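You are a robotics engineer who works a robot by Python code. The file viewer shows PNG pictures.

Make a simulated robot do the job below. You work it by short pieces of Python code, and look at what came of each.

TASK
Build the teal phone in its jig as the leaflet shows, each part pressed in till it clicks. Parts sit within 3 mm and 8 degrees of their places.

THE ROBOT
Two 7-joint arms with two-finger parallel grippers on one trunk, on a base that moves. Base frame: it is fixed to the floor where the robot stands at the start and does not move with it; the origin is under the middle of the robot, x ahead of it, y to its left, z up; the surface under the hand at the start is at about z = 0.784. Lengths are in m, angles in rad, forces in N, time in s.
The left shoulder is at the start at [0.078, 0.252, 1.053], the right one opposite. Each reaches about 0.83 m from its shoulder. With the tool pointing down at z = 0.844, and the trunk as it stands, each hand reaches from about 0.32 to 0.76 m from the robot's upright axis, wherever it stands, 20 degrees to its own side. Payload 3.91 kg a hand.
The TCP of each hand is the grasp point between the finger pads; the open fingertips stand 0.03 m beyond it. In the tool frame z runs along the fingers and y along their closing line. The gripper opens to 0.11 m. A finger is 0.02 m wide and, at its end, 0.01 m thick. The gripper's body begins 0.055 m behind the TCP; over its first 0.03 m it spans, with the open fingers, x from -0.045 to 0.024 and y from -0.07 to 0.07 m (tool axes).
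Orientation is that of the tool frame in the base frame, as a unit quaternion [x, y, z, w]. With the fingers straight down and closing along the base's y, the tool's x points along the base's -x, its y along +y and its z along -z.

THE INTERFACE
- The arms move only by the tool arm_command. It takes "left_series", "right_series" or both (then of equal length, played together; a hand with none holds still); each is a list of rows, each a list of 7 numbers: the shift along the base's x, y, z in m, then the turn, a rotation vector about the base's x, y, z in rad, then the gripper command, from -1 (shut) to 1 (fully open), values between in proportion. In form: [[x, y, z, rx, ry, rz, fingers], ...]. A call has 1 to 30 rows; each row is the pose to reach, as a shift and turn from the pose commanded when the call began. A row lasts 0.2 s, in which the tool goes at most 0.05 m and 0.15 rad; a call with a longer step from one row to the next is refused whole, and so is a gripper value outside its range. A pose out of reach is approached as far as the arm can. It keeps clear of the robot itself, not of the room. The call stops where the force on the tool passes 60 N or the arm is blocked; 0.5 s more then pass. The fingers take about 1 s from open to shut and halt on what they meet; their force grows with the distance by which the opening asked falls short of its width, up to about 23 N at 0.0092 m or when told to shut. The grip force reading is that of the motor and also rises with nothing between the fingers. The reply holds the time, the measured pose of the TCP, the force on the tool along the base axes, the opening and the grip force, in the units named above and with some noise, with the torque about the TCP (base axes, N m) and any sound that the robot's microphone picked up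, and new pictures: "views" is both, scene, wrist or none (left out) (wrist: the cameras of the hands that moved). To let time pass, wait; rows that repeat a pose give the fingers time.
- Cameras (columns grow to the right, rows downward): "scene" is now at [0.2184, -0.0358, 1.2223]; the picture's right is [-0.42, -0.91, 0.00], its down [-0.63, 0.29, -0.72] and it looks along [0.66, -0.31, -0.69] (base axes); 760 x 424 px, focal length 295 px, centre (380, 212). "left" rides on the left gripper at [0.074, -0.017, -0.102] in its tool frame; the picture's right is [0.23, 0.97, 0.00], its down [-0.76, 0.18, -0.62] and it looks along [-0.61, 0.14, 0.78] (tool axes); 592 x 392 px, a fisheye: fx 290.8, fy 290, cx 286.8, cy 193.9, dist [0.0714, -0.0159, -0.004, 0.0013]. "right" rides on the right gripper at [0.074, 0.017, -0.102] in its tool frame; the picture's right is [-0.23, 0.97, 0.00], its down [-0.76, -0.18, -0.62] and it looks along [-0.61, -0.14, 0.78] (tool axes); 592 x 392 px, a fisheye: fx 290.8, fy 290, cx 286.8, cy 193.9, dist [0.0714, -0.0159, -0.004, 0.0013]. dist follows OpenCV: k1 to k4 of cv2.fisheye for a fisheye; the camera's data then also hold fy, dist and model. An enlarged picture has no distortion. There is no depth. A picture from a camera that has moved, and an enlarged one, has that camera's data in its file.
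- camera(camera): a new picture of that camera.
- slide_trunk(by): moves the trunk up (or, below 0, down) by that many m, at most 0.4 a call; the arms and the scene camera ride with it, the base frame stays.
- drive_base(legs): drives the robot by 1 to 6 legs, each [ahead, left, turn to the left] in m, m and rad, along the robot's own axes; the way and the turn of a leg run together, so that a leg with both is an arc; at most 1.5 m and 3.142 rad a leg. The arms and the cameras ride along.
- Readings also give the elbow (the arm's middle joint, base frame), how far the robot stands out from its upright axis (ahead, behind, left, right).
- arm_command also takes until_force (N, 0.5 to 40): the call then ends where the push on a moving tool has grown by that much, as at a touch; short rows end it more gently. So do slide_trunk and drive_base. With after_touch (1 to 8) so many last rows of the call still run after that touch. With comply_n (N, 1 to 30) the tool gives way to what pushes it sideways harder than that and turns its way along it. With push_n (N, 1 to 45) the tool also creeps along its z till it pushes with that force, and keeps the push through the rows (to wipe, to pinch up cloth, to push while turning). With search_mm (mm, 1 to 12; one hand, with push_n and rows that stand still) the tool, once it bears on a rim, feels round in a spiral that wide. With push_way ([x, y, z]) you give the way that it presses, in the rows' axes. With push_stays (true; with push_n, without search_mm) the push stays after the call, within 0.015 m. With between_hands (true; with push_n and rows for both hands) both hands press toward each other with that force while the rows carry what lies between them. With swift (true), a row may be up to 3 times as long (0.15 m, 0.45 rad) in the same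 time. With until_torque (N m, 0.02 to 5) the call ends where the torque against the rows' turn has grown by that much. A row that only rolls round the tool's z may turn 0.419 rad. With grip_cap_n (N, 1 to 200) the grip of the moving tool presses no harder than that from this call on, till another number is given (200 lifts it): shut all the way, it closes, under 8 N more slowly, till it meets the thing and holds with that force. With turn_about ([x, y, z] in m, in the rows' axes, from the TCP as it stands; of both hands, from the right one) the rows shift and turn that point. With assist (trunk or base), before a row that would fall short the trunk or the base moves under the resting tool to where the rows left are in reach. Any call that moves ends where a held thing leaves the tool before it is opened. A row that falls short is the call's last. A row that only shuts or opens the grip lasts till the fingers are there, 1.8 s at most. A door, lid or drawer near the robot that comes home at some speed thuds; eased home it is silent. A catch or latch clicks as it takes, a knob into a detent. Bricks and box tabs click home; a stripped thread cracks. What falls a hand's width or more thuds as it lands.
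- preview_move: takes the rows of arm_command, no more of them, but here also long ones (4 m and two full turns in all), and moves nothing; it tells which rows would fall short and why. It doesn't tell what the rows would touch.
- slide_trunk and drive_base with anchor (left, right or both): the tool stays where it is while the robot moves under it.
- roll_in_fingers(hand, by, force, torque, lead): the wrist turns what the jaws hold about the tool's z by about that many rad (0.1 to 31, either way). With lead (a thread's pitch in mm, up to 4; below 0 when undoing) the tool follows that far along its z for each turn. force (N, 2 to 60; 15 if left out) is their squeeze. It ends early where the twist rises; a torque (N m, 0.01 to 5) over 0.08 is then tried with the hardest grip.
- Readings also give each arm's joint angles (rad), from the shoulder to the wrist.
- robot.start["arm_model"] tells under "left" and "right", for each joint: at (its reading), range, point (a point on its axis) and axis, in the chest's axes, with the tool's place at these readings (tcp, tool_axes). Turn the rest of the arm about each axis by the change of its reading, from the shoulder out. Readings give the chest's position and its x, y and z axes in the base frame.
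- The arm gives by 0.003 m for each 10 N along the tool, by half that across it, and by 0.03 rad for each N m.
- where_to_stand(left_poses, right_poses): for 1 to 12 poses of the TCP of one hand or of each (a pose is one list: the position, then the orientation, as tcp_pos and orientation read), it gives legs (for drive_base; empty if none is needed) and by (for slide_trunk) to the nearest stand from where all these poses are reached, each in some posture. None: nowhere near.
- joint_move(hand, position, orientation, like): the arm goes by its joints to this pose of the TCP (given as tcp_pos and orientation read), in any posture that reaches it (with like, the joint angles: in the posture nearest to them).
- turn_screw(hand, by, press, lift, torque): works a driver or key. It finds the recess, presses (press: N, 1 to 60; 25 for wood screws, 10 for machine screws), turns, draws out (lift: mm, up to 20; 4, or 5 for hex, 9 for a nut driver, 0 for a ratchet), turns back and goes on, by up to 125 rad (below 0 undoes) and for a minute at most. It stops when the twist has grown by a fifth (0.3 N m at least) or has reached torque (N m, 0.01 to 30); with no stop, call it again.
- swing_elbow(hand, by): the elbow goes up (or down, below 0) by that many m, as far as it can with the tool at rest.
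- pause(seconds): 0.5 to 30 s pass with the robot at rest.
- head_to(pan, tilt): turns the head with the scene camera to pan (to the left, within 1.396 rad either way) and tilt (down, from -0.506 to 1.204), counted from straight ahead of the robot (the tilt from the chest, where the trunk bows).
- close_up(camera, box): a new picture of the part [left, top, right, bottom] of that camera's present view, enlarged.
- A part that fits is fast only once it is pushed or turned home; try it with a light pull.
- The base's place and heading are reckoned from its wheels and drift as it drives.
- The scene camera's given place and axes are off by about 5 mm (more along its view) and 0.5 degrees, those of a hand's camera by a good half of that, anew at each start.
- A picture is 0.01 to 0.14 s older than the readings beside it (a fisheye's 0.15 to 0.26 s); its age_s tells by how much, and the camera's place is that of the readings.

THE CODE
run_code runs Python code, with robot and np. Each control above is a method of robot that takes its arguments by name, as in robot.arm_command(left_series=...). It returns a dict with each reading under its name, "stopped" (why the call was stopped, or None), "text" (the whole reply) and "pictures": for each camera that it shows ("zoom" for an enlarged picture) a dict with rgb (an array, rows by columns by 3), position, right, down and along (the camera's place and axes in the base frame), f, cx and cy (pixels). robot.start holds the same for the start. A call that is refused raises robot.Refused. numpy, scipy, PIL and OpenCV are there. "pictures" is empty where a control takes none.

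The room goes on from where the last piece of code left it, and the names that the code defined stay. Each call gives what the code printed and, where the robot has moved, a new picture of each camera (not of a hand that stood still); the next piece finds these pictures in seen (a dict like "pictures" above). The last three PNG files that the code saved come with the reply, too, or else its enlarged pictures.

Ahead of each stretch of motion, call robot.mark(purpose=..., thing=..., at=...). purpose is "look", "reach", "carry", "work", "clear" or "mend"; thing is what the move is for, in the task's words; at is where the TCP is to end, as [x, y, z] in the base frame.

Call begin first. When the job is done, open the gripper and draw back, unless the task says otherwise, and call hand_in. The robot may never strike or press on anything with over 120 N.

Request:
begin()

```text
The code runs in /workdir/runs/start0.
clock: 0.0
left_tcp_pos: [0.5004, 0.0725, 1.0866]
left_orientation: [0.0, 1.0, 0.0, 0.001]
left_contact_force: [-0.8, 0.5, 0.1]
left_torque: [0.0, 0.01, -0.01]
left_grip_width: 0.1096
left_grasp_force: 0.1
left_joint angles: [2.436, 0.33, -1.292, 1.499, -1.302, 1.953, -1.88]
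left_elbow: [0.3873, 0.3332, 1.1567]
right_tcp_pos: [0.4452, -0.3608, 1.0265]
right_orientation: [0.0, 1.0, 0.0, -0.002]
right_contact_force: [0.0, 0.2, 1.4]
right_torque: [0.0, -0.02, -0.01]
right_grip_width: 0.1101
right_grasp_force: 0.2
right_joint angles: [0.171, 2.168, 0.588, 1.923, 2.119, -1.482, 0.62]
right_elbow: [0.1775, -0.5187, 1.227]
trunk travel left (down, up): [-0.315, 0.199]
robot x, y, heading: [0.0003, -0.0009, 0.001]
stands out: [0.546, 0.313, 0.405, 0.599]
chest position: [0.0614, -0.0004, 1.0634]
chest axes: [[0.8405, 0.0, -0.5419], [0.0, 1.0, 0.0], [0.5419, 0.0, 0.8405]]
head pan, tilt: [-0.435, 0.761]
at 0 s; pictures: scene, right, left
```

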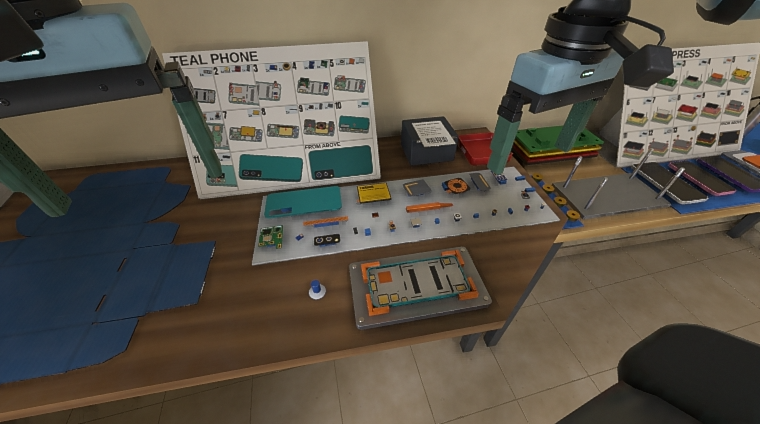

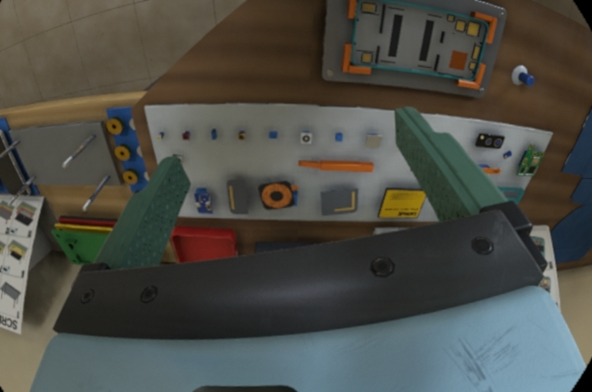

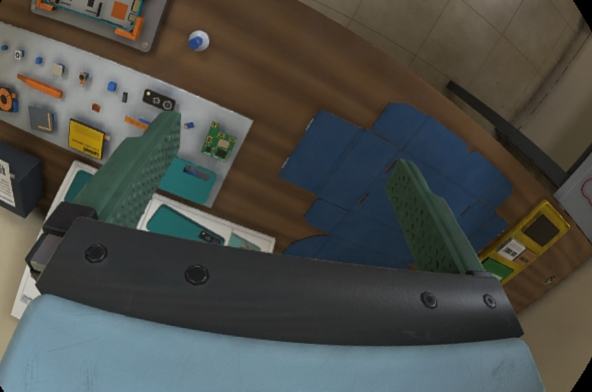

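```python
from PIL import Image
def sv(p,name,scale=1):
    im=Image.fromarray(np.asarray(p['rgb']).astype(np.uint8))
    if scale!=1: im=im.resize((int(im.width*scale),int(im.height*scale)),Image.LANCZOS)
    im.save(name)
def cu(cam,box,name):
    r=robot.close_up(camera=cam,box=box); p=r['pictures']['zoom']; sv(p,name); return p
p1=cu('scene',[160,35,390,205],'a.png')
print(p1['rgb'].shape,{k:v for k,v in p1.items() if k!='rgb'})
p2=cu('scene',[245,160,565,275],'b.png')
p3=cu('scene',[335,235,505,340],'c.png')
print(robot.start['text'] if 'text' in robot.start else robot.start.keys())
```

```text
(424, 760, 3) {'position': array([ 0.2184, -0.0358,  1.2223]), 'right': array([-0.4215, -0.9068,  0.    ]), 'down': array([-0.6256,  0.2908, -0.7239]), 'along': array([ 0.6564, -0.3051, -0.6899]), 'f': 734.7, 'cx': 641.9, 'cy': 441.5, 'age_s': 0.036}
clock: 0.0
left_tcp_pos: [0.5004, 0.0725, 1.0866]
left_orientation: [0.0, 1.0, 0.0, 0.001]
left_contact_force: [-0.8, 0.5, 0.1]
left_torque: [0.0, 0.01, -0.01]
left_grip_width: 0.1096
left_grasp_force: 0.1
left_joint angles: [2.436, 0.33, -1.292, 1.499, -1.302, 1.953, -1.88]
left_elbow: [0.3873, 0.3332, 1.1567]
right_tcp_pos: [0.4452, -0.3608, 1.0265]
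right_orientation: [0.0, 1.0, 0.0, -0.002]
right_contact_force: [0.0, 0.2, 1.4]
right_torque: [0.0, -0.02, -0.01]
right_grip_width: 0.1101
right_grasp_force: 0.2
right_joint angles: [0.171, 2.168, 0.588, 1.923, 2.119, -1.482, 0.62]
right_elbow: [0.1775, -0.5187, 1.227]
trunk travel left (down, up): [-0.315, 0.199]
robot x, y, heading: [0.0003, -0.0009, 0.001]
stands out: [0.546, 0.313, 0.405, 0.599]
chest position: [0.0614, -0.0004, 1.0634]
chest axes: [[0.8405, 0.0, -0.5419], [0.0, 1.0, 0.0], [0.5419, 0.0, 0.8405]]
head pan, tilt: [-0.435, 0.761]
at 0 s; pictures: a.png, b.png, c.png
```

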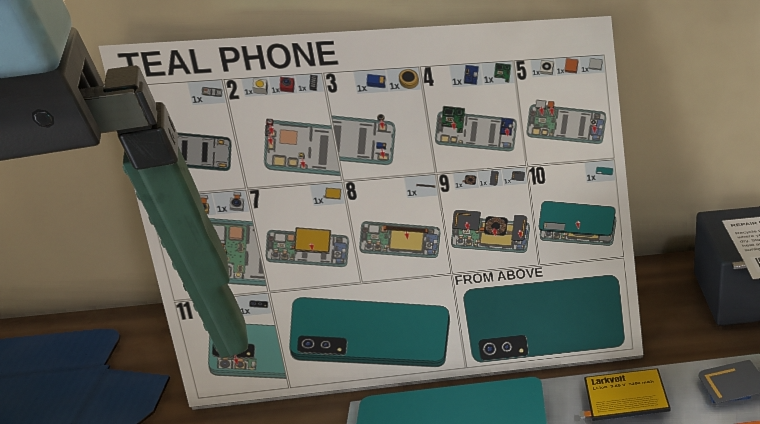

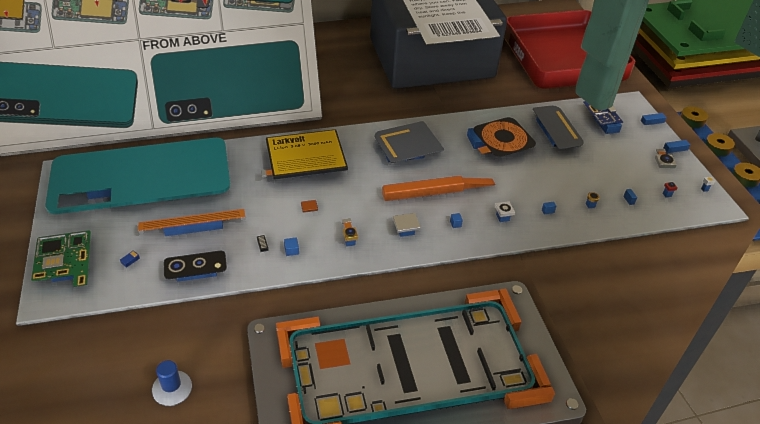

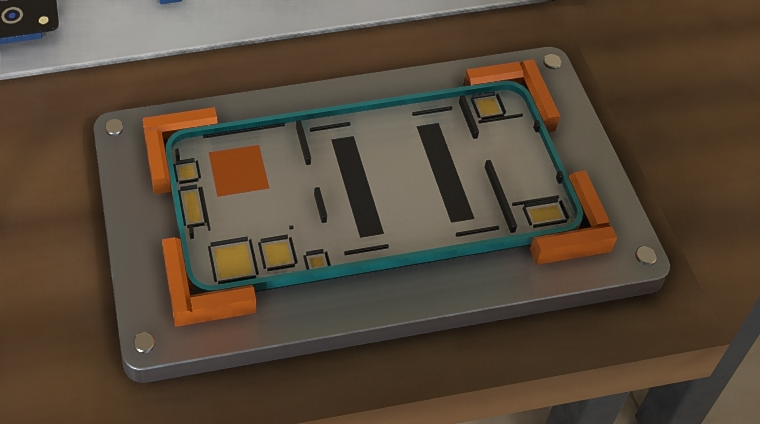

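```python
def cus(cam,box,name,scale=2,n=1):
    acc=[]
    for i in range(n):
        r=robot.close_up(camera=cam,box=box); p=r['pictures']['zoom']; acc.append(p['rgb'].astype(float))
    p=dict(p); p['rgb']=np.mean(acc,0)
    sv(p,name,scale); return p
p=cus('scene',[205,52,295,102],'a.png')
p=cus('scene',[280,48,370,98],'b.png')
p=cus('scene',[205,90,295,140],'c.png')
```

```text
at 0 s; pictures: a.png, b.png, c.png
```

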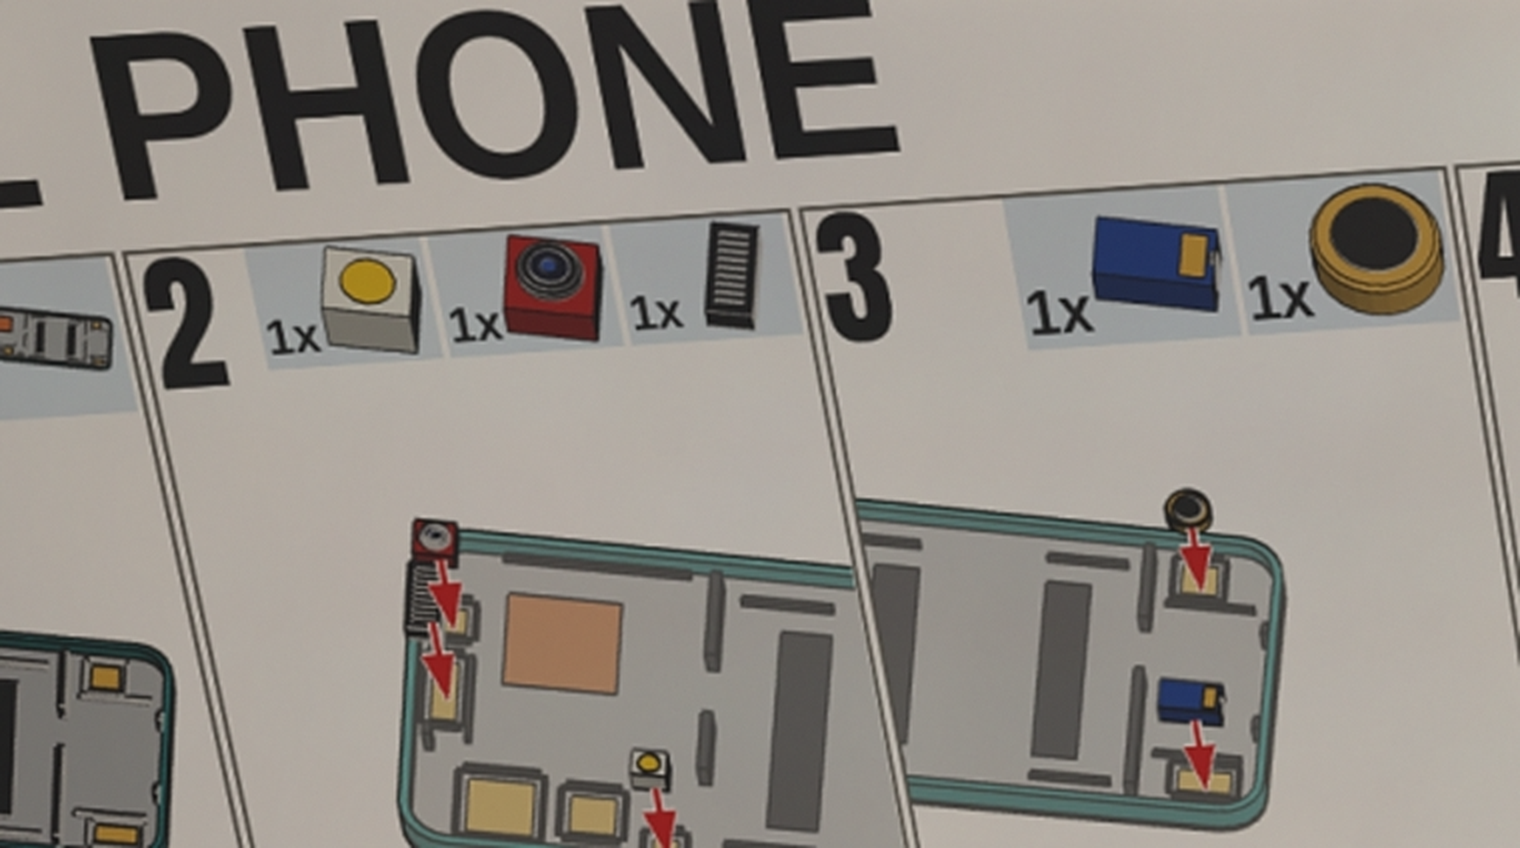

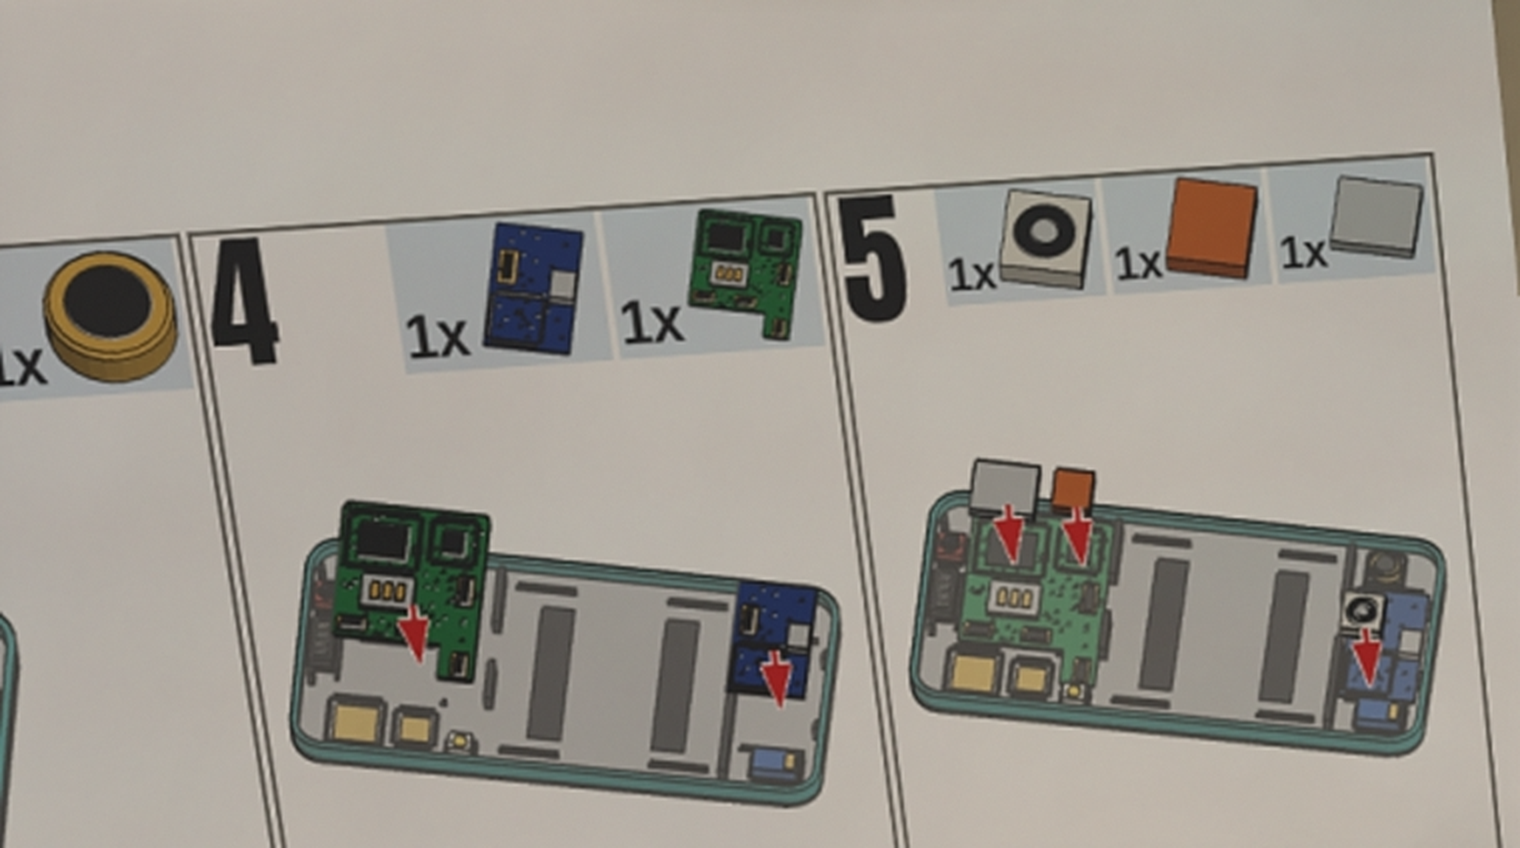

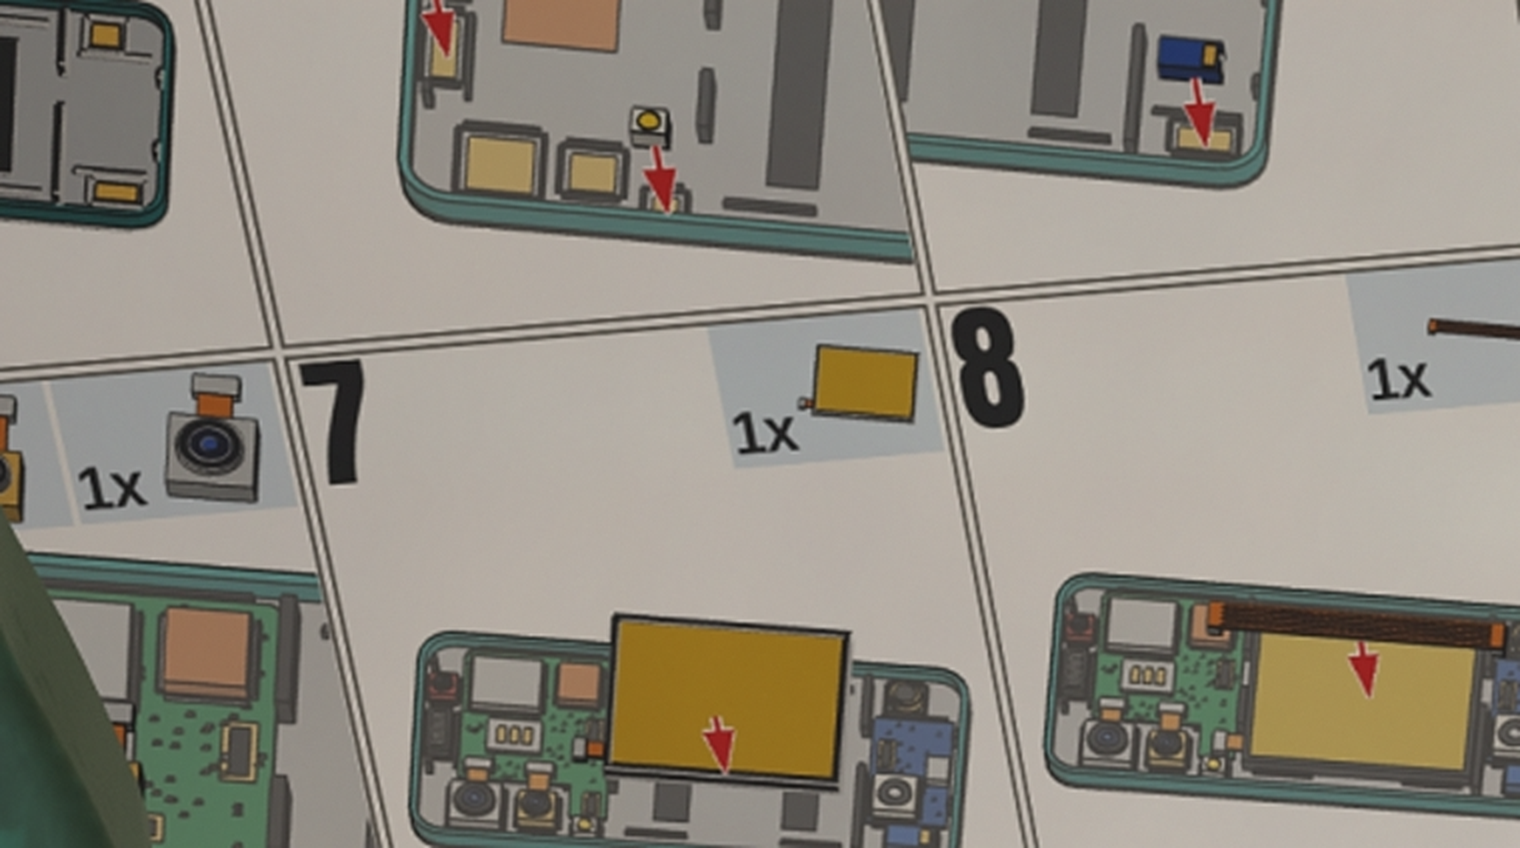

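```python
p=cus('scene',[205,105,295,155],'a.png')
p=cus('scene',[285,97,375,147],'b.png')
p=cus('scene',[195,140,305,200],'c.png')
```

```text
at 0 s; pictures: a.png, b.png, c.png
```

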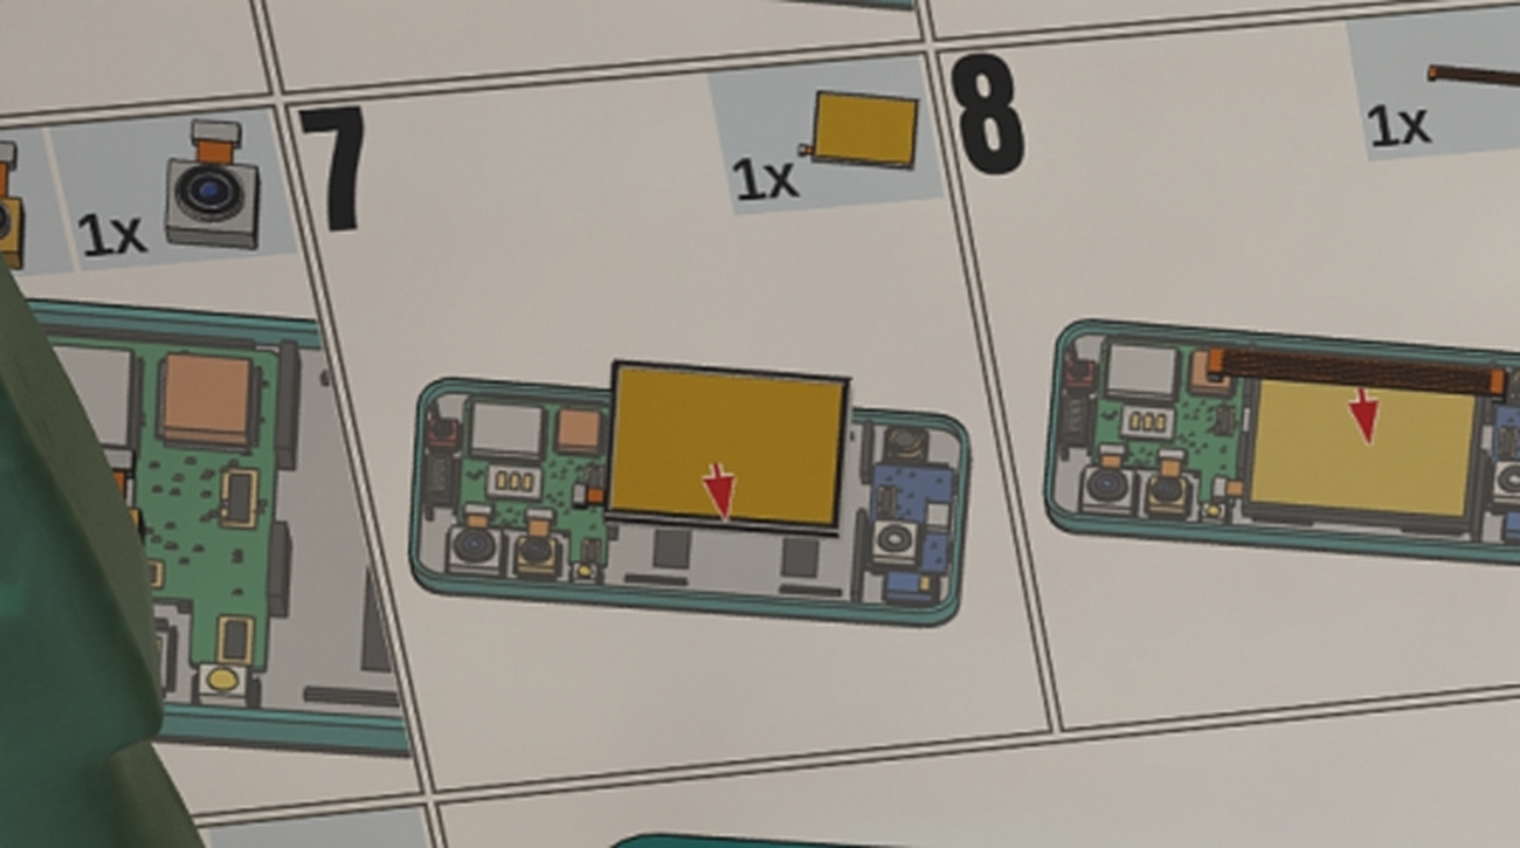

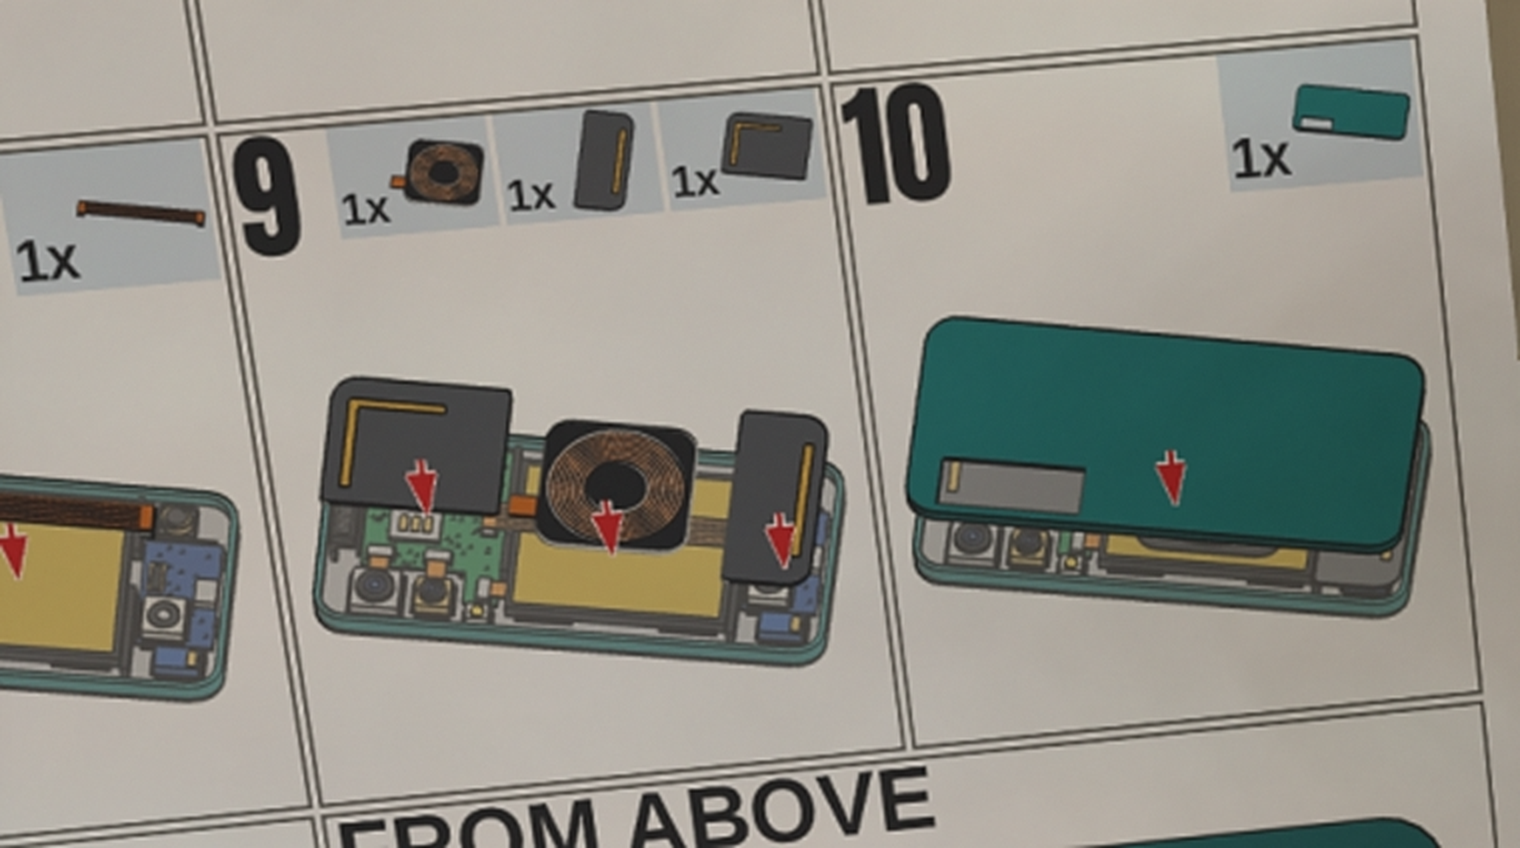

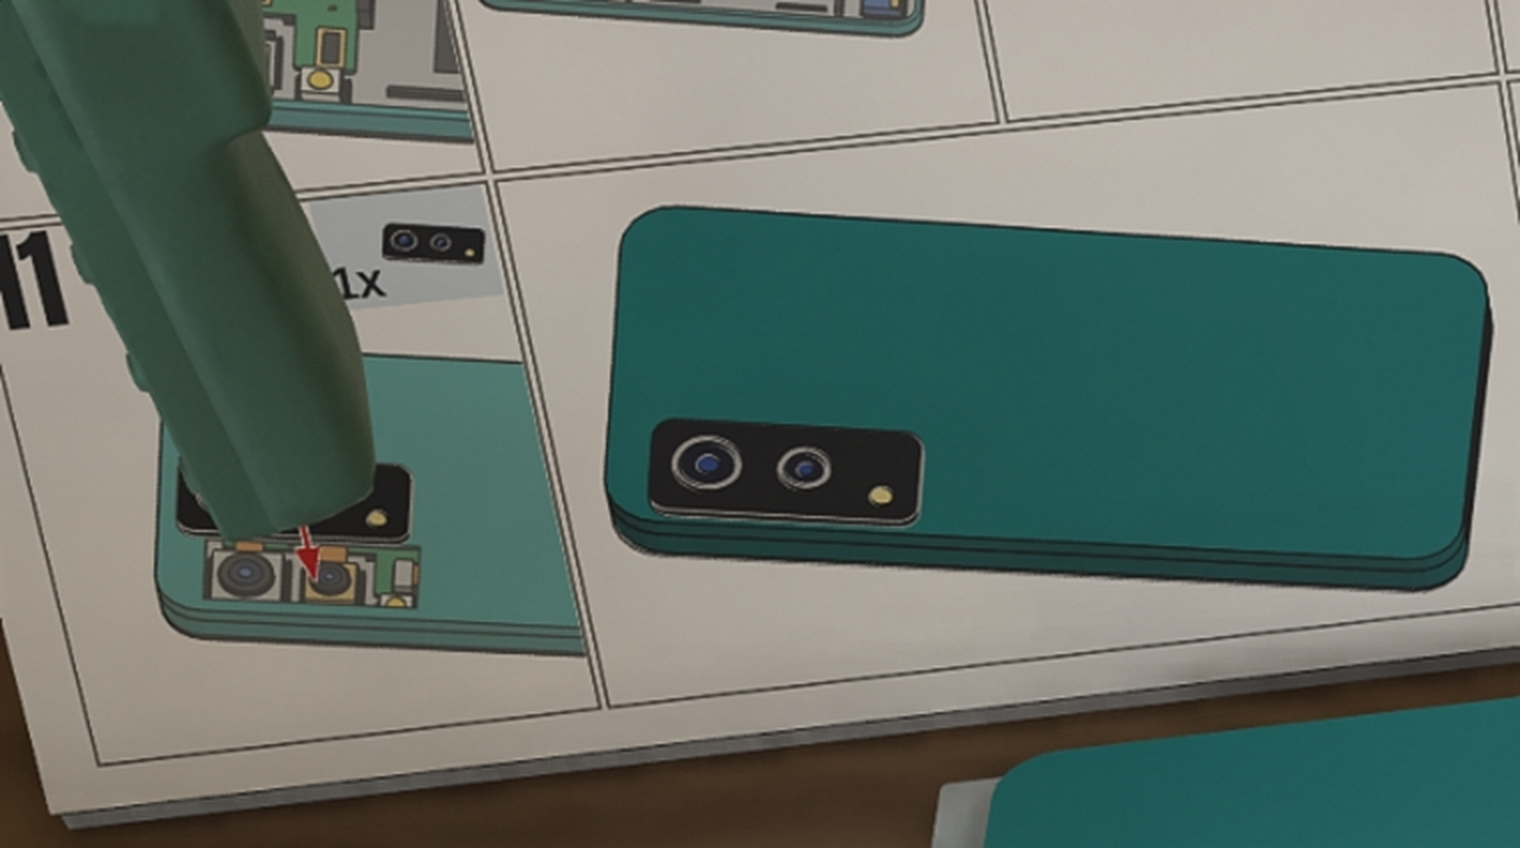

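```python
p=cus('scene',[250,185,375,255],'a.png')
p=cus('scene',[345,170,470,240],'b.png')
p=cus('scene',[430,160,555,230],'c.png')
```

```text
at 0 s; pictures: a.png, b.png, c.png
```

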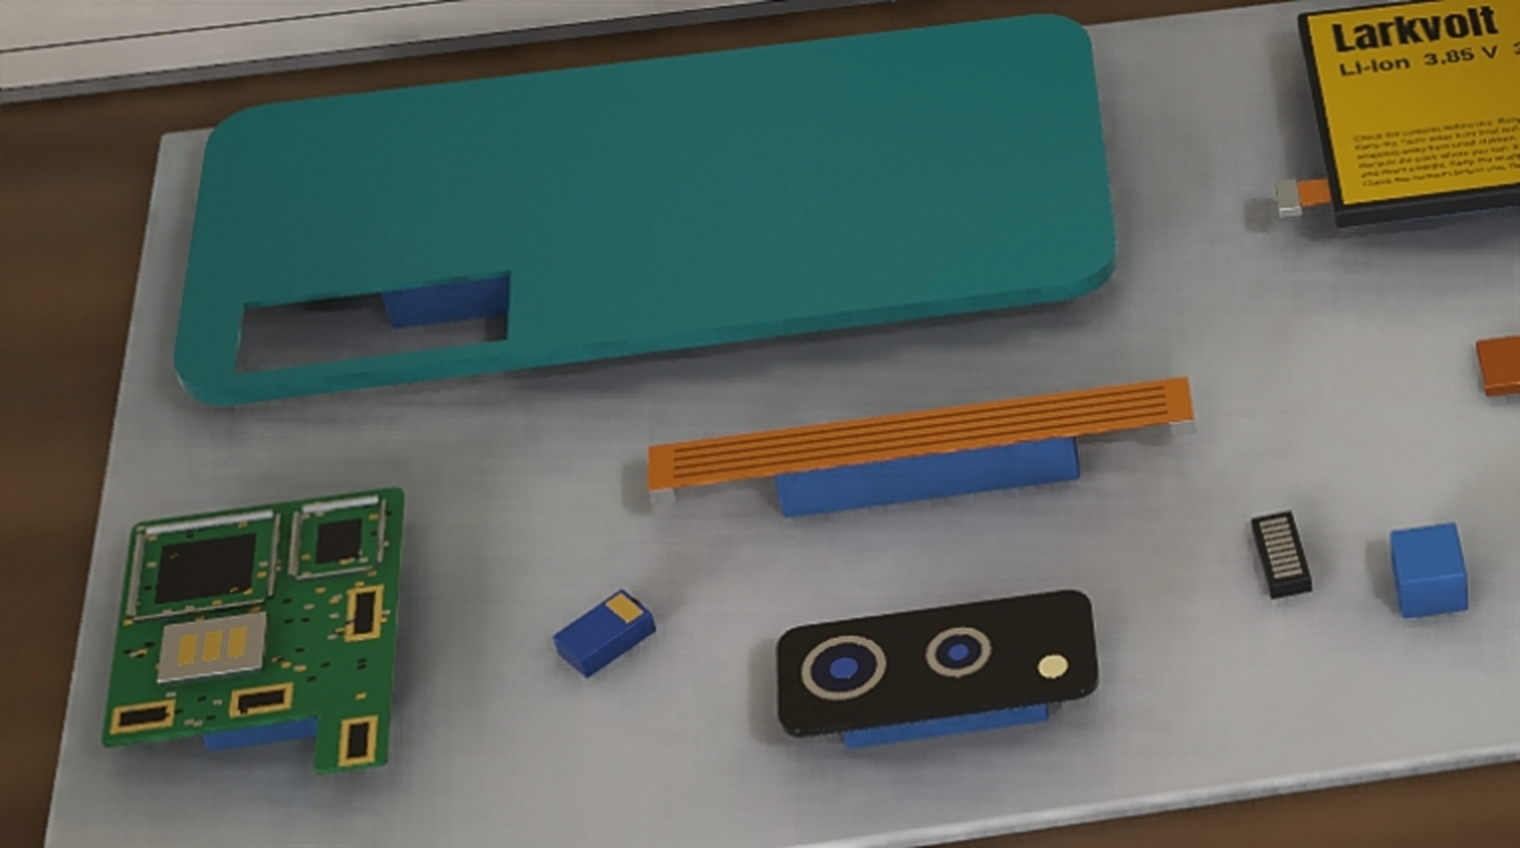

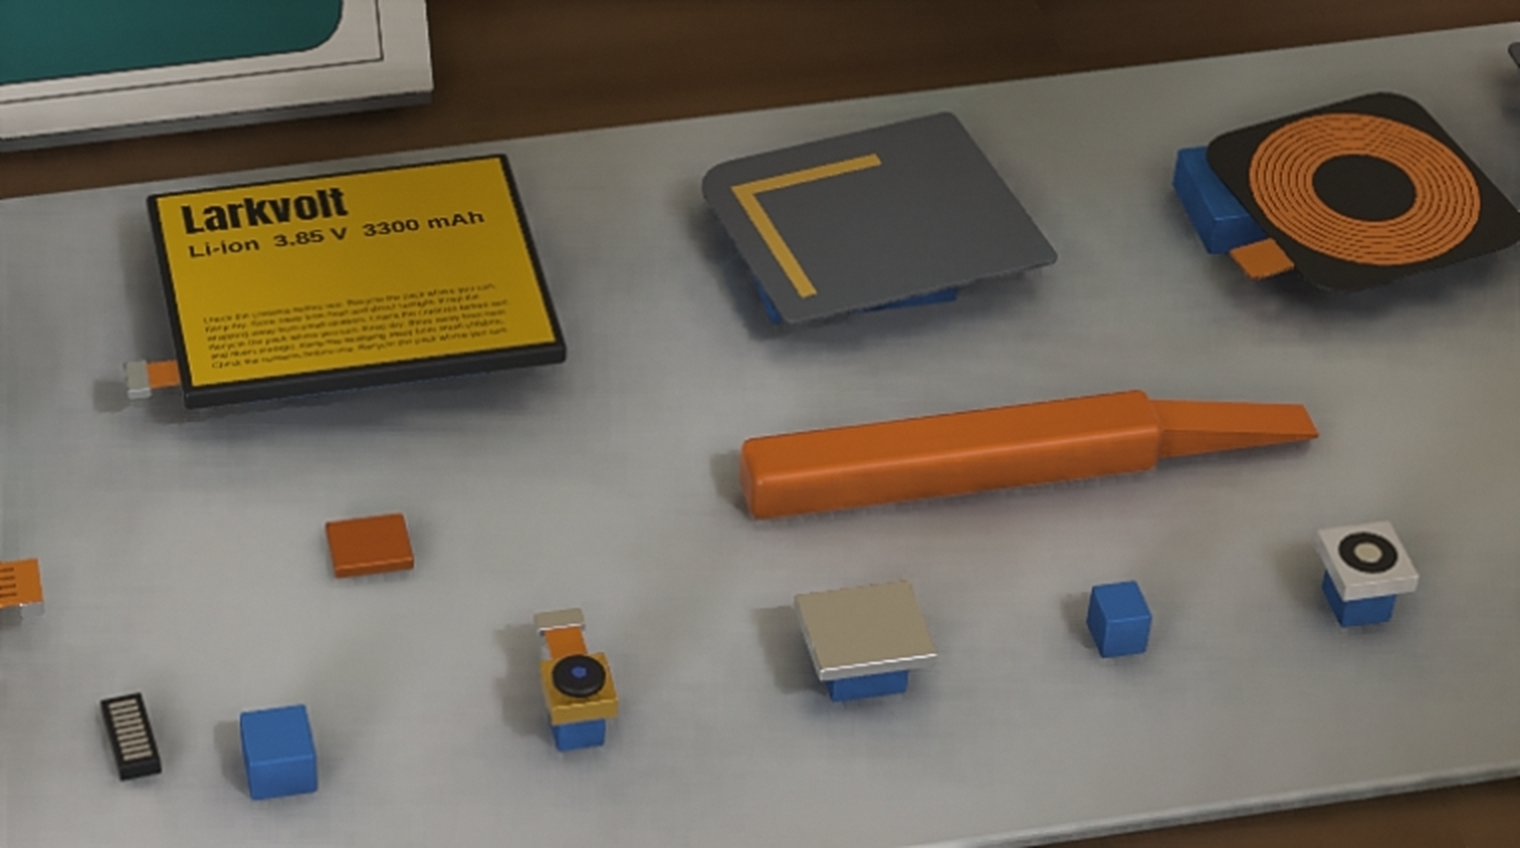

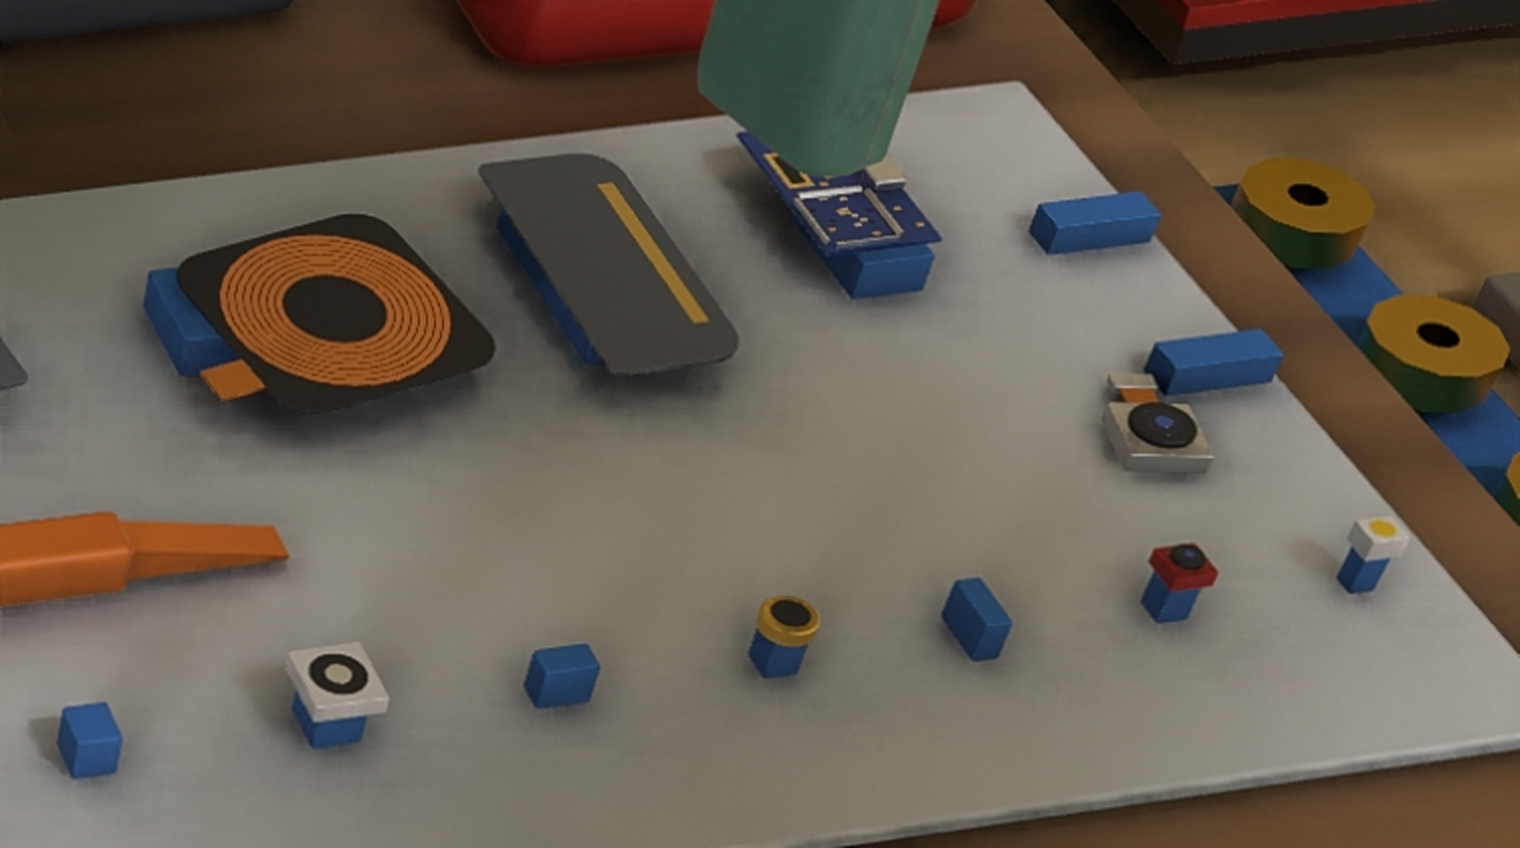

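```python
import cv2
S0={}
S0['jigL']=cus('scene',[345,245,445,335],'a.png',n=3)
S0['jig']=cus('scene',[355,248,485,320],'a.png',n=3)
R0={}
R0['jig']=cus('right',[335,0,505,100],'b.png',n=3)
R0['cup']=cus('scene',[295,270,345,305],'c.png',n=1,scale=1)
print({k:v for k,v in R0['jig'].items() if k!='rgb'},R0['jig']['rgb'].shape)
print(robot.start.keys()); print(robot.start['arm_model'])
print({k:v for k,v in robot.start['pictures']['right'].items() if k!='rgb'})
```

```text
{'position': array([ 0.3719, -0.3435,  1.1271]), 'right': array([ 2.262e-01,  9.741e-01, -5.000e-04]), 'down': array([ 0.7599, -0.1762,  0.6257]), 'along': array([ 0.6093, -0.1419, -0.7801]), 'f': 666.2, 'cx': -114.5, 'cy': 722.2, 'age_s': 0.252} (592, 592, 3)
dict_keys(['stopped', 'text', 'clock', 'left_tcp_pos', 'left_orientation', 'left_contact_force', 'left_torque', 'left_grip_width', 'left_grasp_force', 'left_joint angles', 'left_elbow', 'right_tcp_pos', 'right_orientation', 'right_contact_force', 'right_torque', 'right_grip_width', 'right_grasp_force', 'right_joint angles', 'right_elbow', 'trunk travel left (down, up)', 'robot x, y, heading', 'stands out', 'chest position', 'chest axes', 'head pan, tilt', 'pictures', 'arm_model'])
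{'left': {'at': [2.43613, 0.33004, -1.29102, 1.49959, -1.30184, 1.9525, -1.87989], 'range': [[-1.15192, 2.96706], [-0.40143, 2.56563], [-2.56563, 2.56563], [0.03491, 2.51327], [-2.86234, 2.86234], [-2.00713, 2.00713], [-3.00197, 3.00197]], 'point': [[0.02, 0.182, 0.0], [0.02, 0.252, 0.0], [0.0812, 0.2843, 0.0719], [0.2239, 0.3326, 0.2522], [0.2457, 0.2573, 0.3187], [0.2531, 0.0727, 0.4161], [0.2829, 0.0727, 0.3699]], 'axis': [[0.0, -1.0, 0.0], [-0.7613, 0.0, 0.6484], [-0.6134, -0.324, -0.7202], [0.7897, -0.2613, -0.555], [-0.0353, 0.8839, -0.4664], [0.8003, 0.3045, 0.5165], [-0.5423, 0.0001, 0.8402]], 'slides': [False, False, False, False, False, False, False], 'tcp': [0.3562, 0.0726, 0.2565], 'tool_axes': [[-0.8402, -0.0004, -0.5423], [-0.0002, 1.0, -0.0003], [0.5423, -0.0001, -0.8402]]}, 'right': {'at': [0.17122, 2.16822, 0.588, 1.92388, 2.11883, -1.48213, 0.61977], 'range': [[-1.15192, 2.96706], [-0.40143, 2.56563], [-2.56563, 2.56563], [0.03491, 2.51327], [-2.86234, 2.86234], [-2.00713, 2.00713], [-3.00197, 3.00197]], 'point': [[0.02, -0.182, 0.0], [0.02, -0.252, 0.0], [0.0104, -0.3345, 0.0553], [0.0104, -0.5178, 0.2023], [0.087, -0.4809, 0.26], [0.2394, -0.3601, 0.3363], [0.2692, -0.3601, 0.2901]], 'axis': [[0.0, -1.0, 0.0], [-0.9854, 0.0, -0.1704], [-0.0958, -0.8268, 0.5543], [-0.6637, 0.4681, 0.5834], [0.7292, 0.5787, 0.3653], [0.4881, -0.8139, 0.3151], [0.5424, 0.0, -0.8401]], 'slides': [False, False, False, False, False, False, False], 'tcp': [0.3424, -0.3601, 0.1766], 'tool_axes': [[-0.8401, -0.0002, -0.5424], [-0.0002, 1.0, -0.0001], [0.5424, 0.0, -0.8401]]}}
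{'position': array([ 0.3719, -0.3435,  1.1271]), 'right': array([ 2.262e-01,  9.741e-01, -5.000e-04]), 'down': array([ 0.7599, -0.1762,  0.6257]), 'along': array([ 0.6093, -0.1419, -0.7801]), 'f': 290.8, 'cx': 286.8, 'cy': 193.9, 'fy': 290.0, 'dist': array([ 0.0714, -0.0159, -0.004 ,  0.0013]), 'model': 'fisheye', 'age_s': 0.252}
at 0 s; pictures: a.png, b.png, c.png
```

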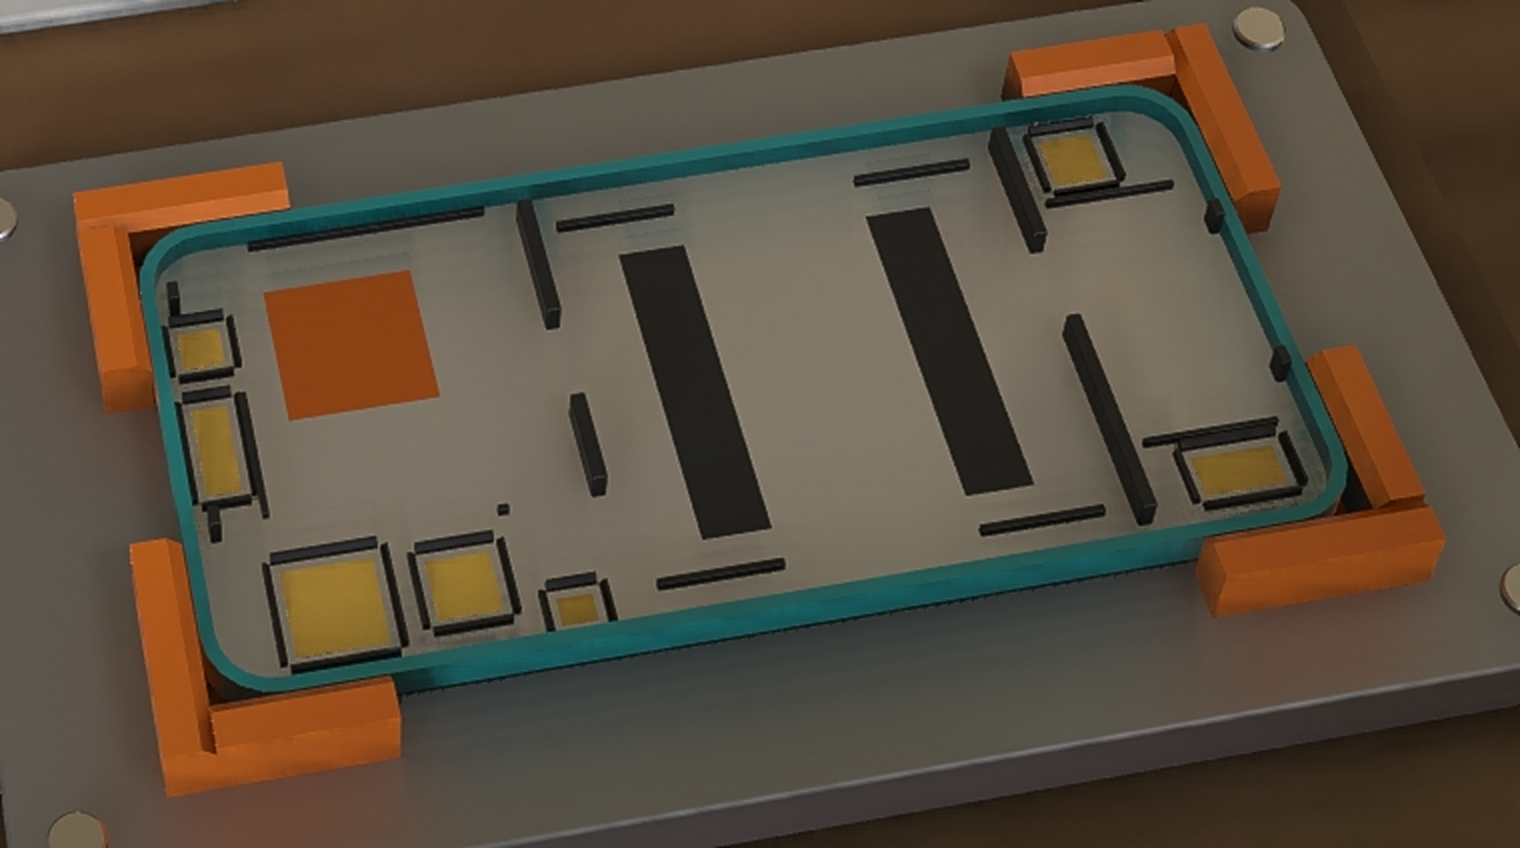

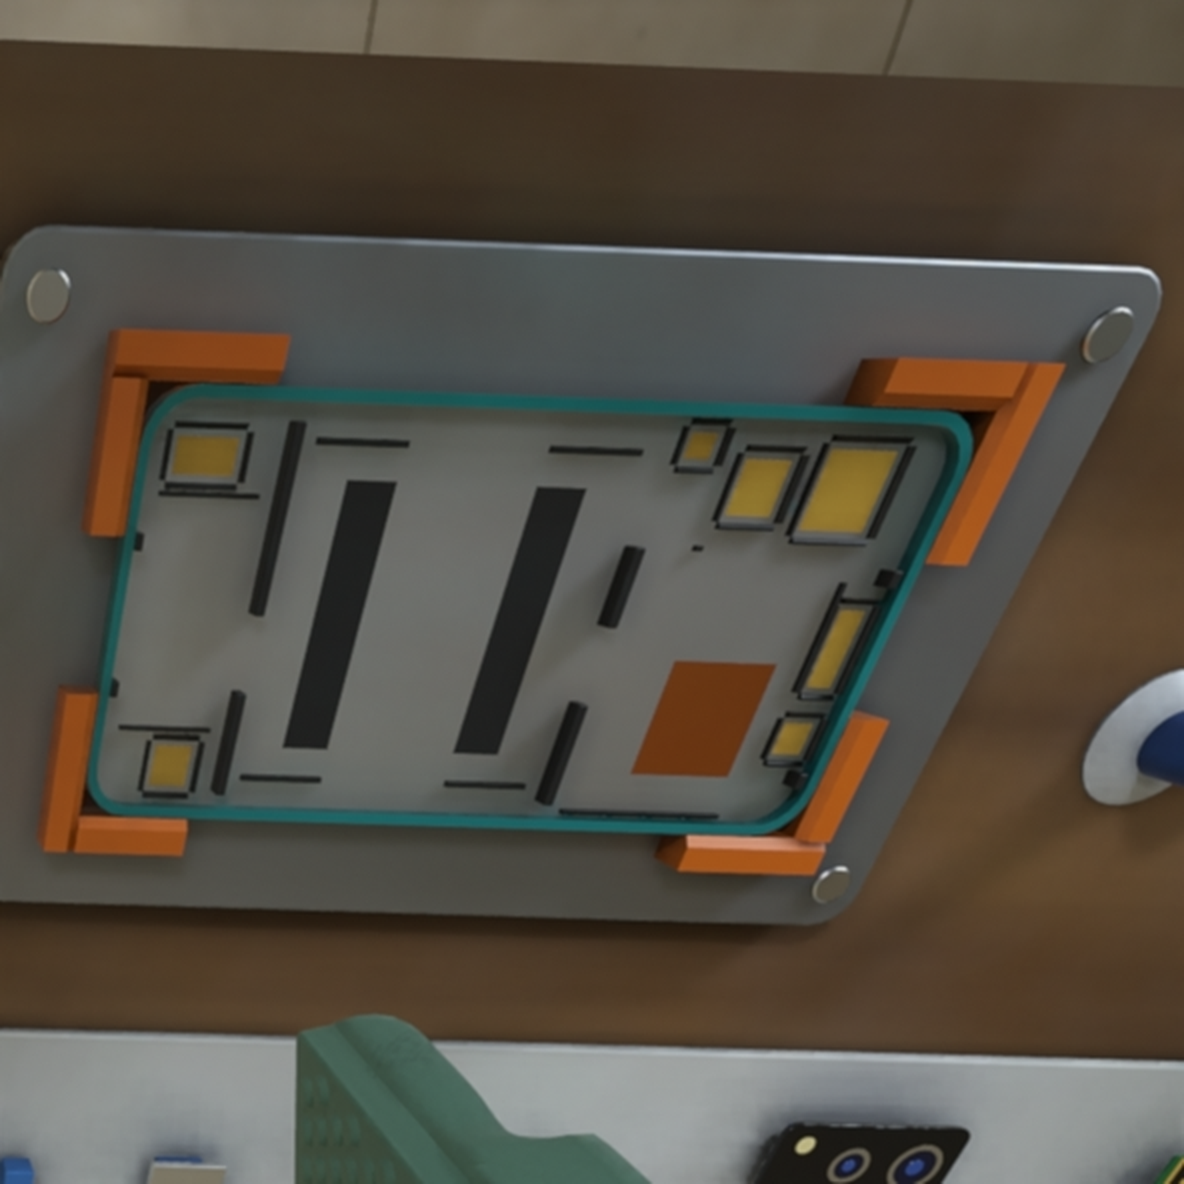

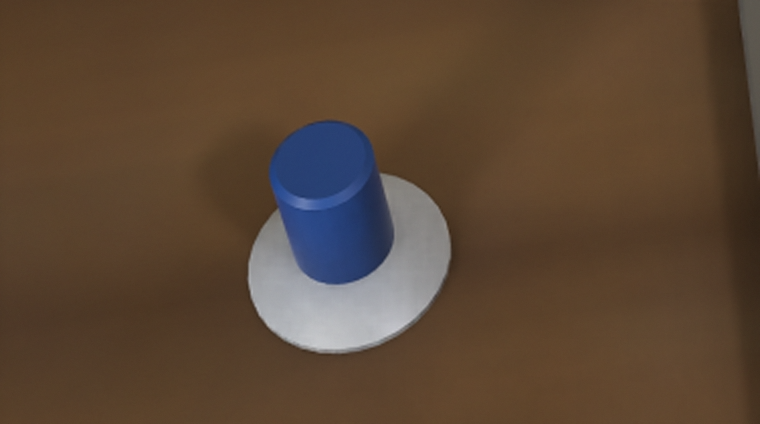

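```python
from scipy.spatial.transform import Rotation as Rot
from scipy.optimize import least_squares
np.set_printoptions(precision=4,suppress=True,linewidth=160)
def camR(p):
    M=np.array([p['right'],p['down'],p['along']],float).T
    U,_,Vt=np.linalg.svd(M); return U@Vt
def ray(p,u,v):
    d=camR(p)@np.array([(u-p['cx'])/p['f'],(v-p['cy'])/p['f'],1.]); return np.array(p['position'],float),d/np.linalg.norm(d)
def hit(p,u,v,z):
    o,d=ray(p,u,v); return o+d*(z-o[2])/d[2]
def proj(p,X):
    c=(np.asarray(X,float)-np.array(p['position']))@camR(p)
    if p.get('model')=='fisheye':
        r=np.hypot(c[...,0],c[...,1]); th=np.arctan2(r,c[...,2]); k=p['dist']
        td=th*(1+k[0]*th**2+k[1]*th**4+k[2]*th**6+k[3]*th**8); s=td/np.maximum(r,1e-9)
        return np.stack([p['f']*c[...,0]*s+p['cx'],p['fy']*c[...,1]*s+p['cy']],-1)
    return np.stack([p['f']*c[...,0]/c[...,2]+p['cx'],p['f']*c[...,1]/c[...,2]+p['cy']],-1)
def tri(obs):
    A=np.zeros((3,3));b=np.zeros(3);rs=[]
    for p,u,v in obs:
        o,d=ray(p,u,v);M=np.eye(3)-np.outer(d,d);A+=M;b+=M@o;rs.append((o,M))
    X=np.linalg.solve(A,b); return X,[round(float(np.linalg.norm(M@(X-o))*1000),2) for o,M in rs]
pairs=[((265,293),(729,777)),((410,270),(632,773)),((439,396),(675,661)),((290,420),(776,665)),
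((620,255),(498,754)),((771,527),(537,487)),((866,216),(327,749)),((1033,484),(347,480))]
for a,b in pairs:
    print(tri([(S0['jig'],a[0]/2,a[1]/2),(R0['jig'],b[0]/2,b[1]/2)]))
sc=robot.start['pictures']['scene']
for uv in [(253,264),(560,220),(514,167),(265,194),(0,420),(503,322),(317,293)]:
    print(uv,hit(sc,*uv,0.784))
```

```text
(array([ 0.4851, -0.1539,  0.8045]), [2.21, 2.21])
(array([ 0.4796, -0.1748,  0.8044]), [2.0, 2.0])
(array([ 0.459 , -0.1692,  0.8038]), [1.91, 1.91])
(array([ 0.4645, -0.1484,  0.8038]), [2.05, 2.05])
(array([ 0.4691, -0.2038,  0.8041]), [1.94, 1.94])
(array([ 0.4211, -0.201 ,  0.8035]), [1.75, 1.75])
(array([ 0.4598, -0.2402,  0.8039]), [1.81, 1.81])
(array([ 0.4116, -0.2374,  0.8032]), [1.65, 1.65])
(253, 264) [0.6085 0.0377 0.784 ]
(560, 220) [ 0.4543 -0.5616  0.784 ]
(514, 167) [ 0.6423 -0.6123  0.784 ]
(265, 194) [ 0.8016 -0.0147  0.784 ]
(0, 420) [0.4952 0.3547 0.784 ]
(503, 322) [ 0.3311 -0.2983  0.784 ]
(317, 293) [ 0.5017 -0.0512  0.784 ]
at 0 s; pictures: none, as the robot has not moved
```

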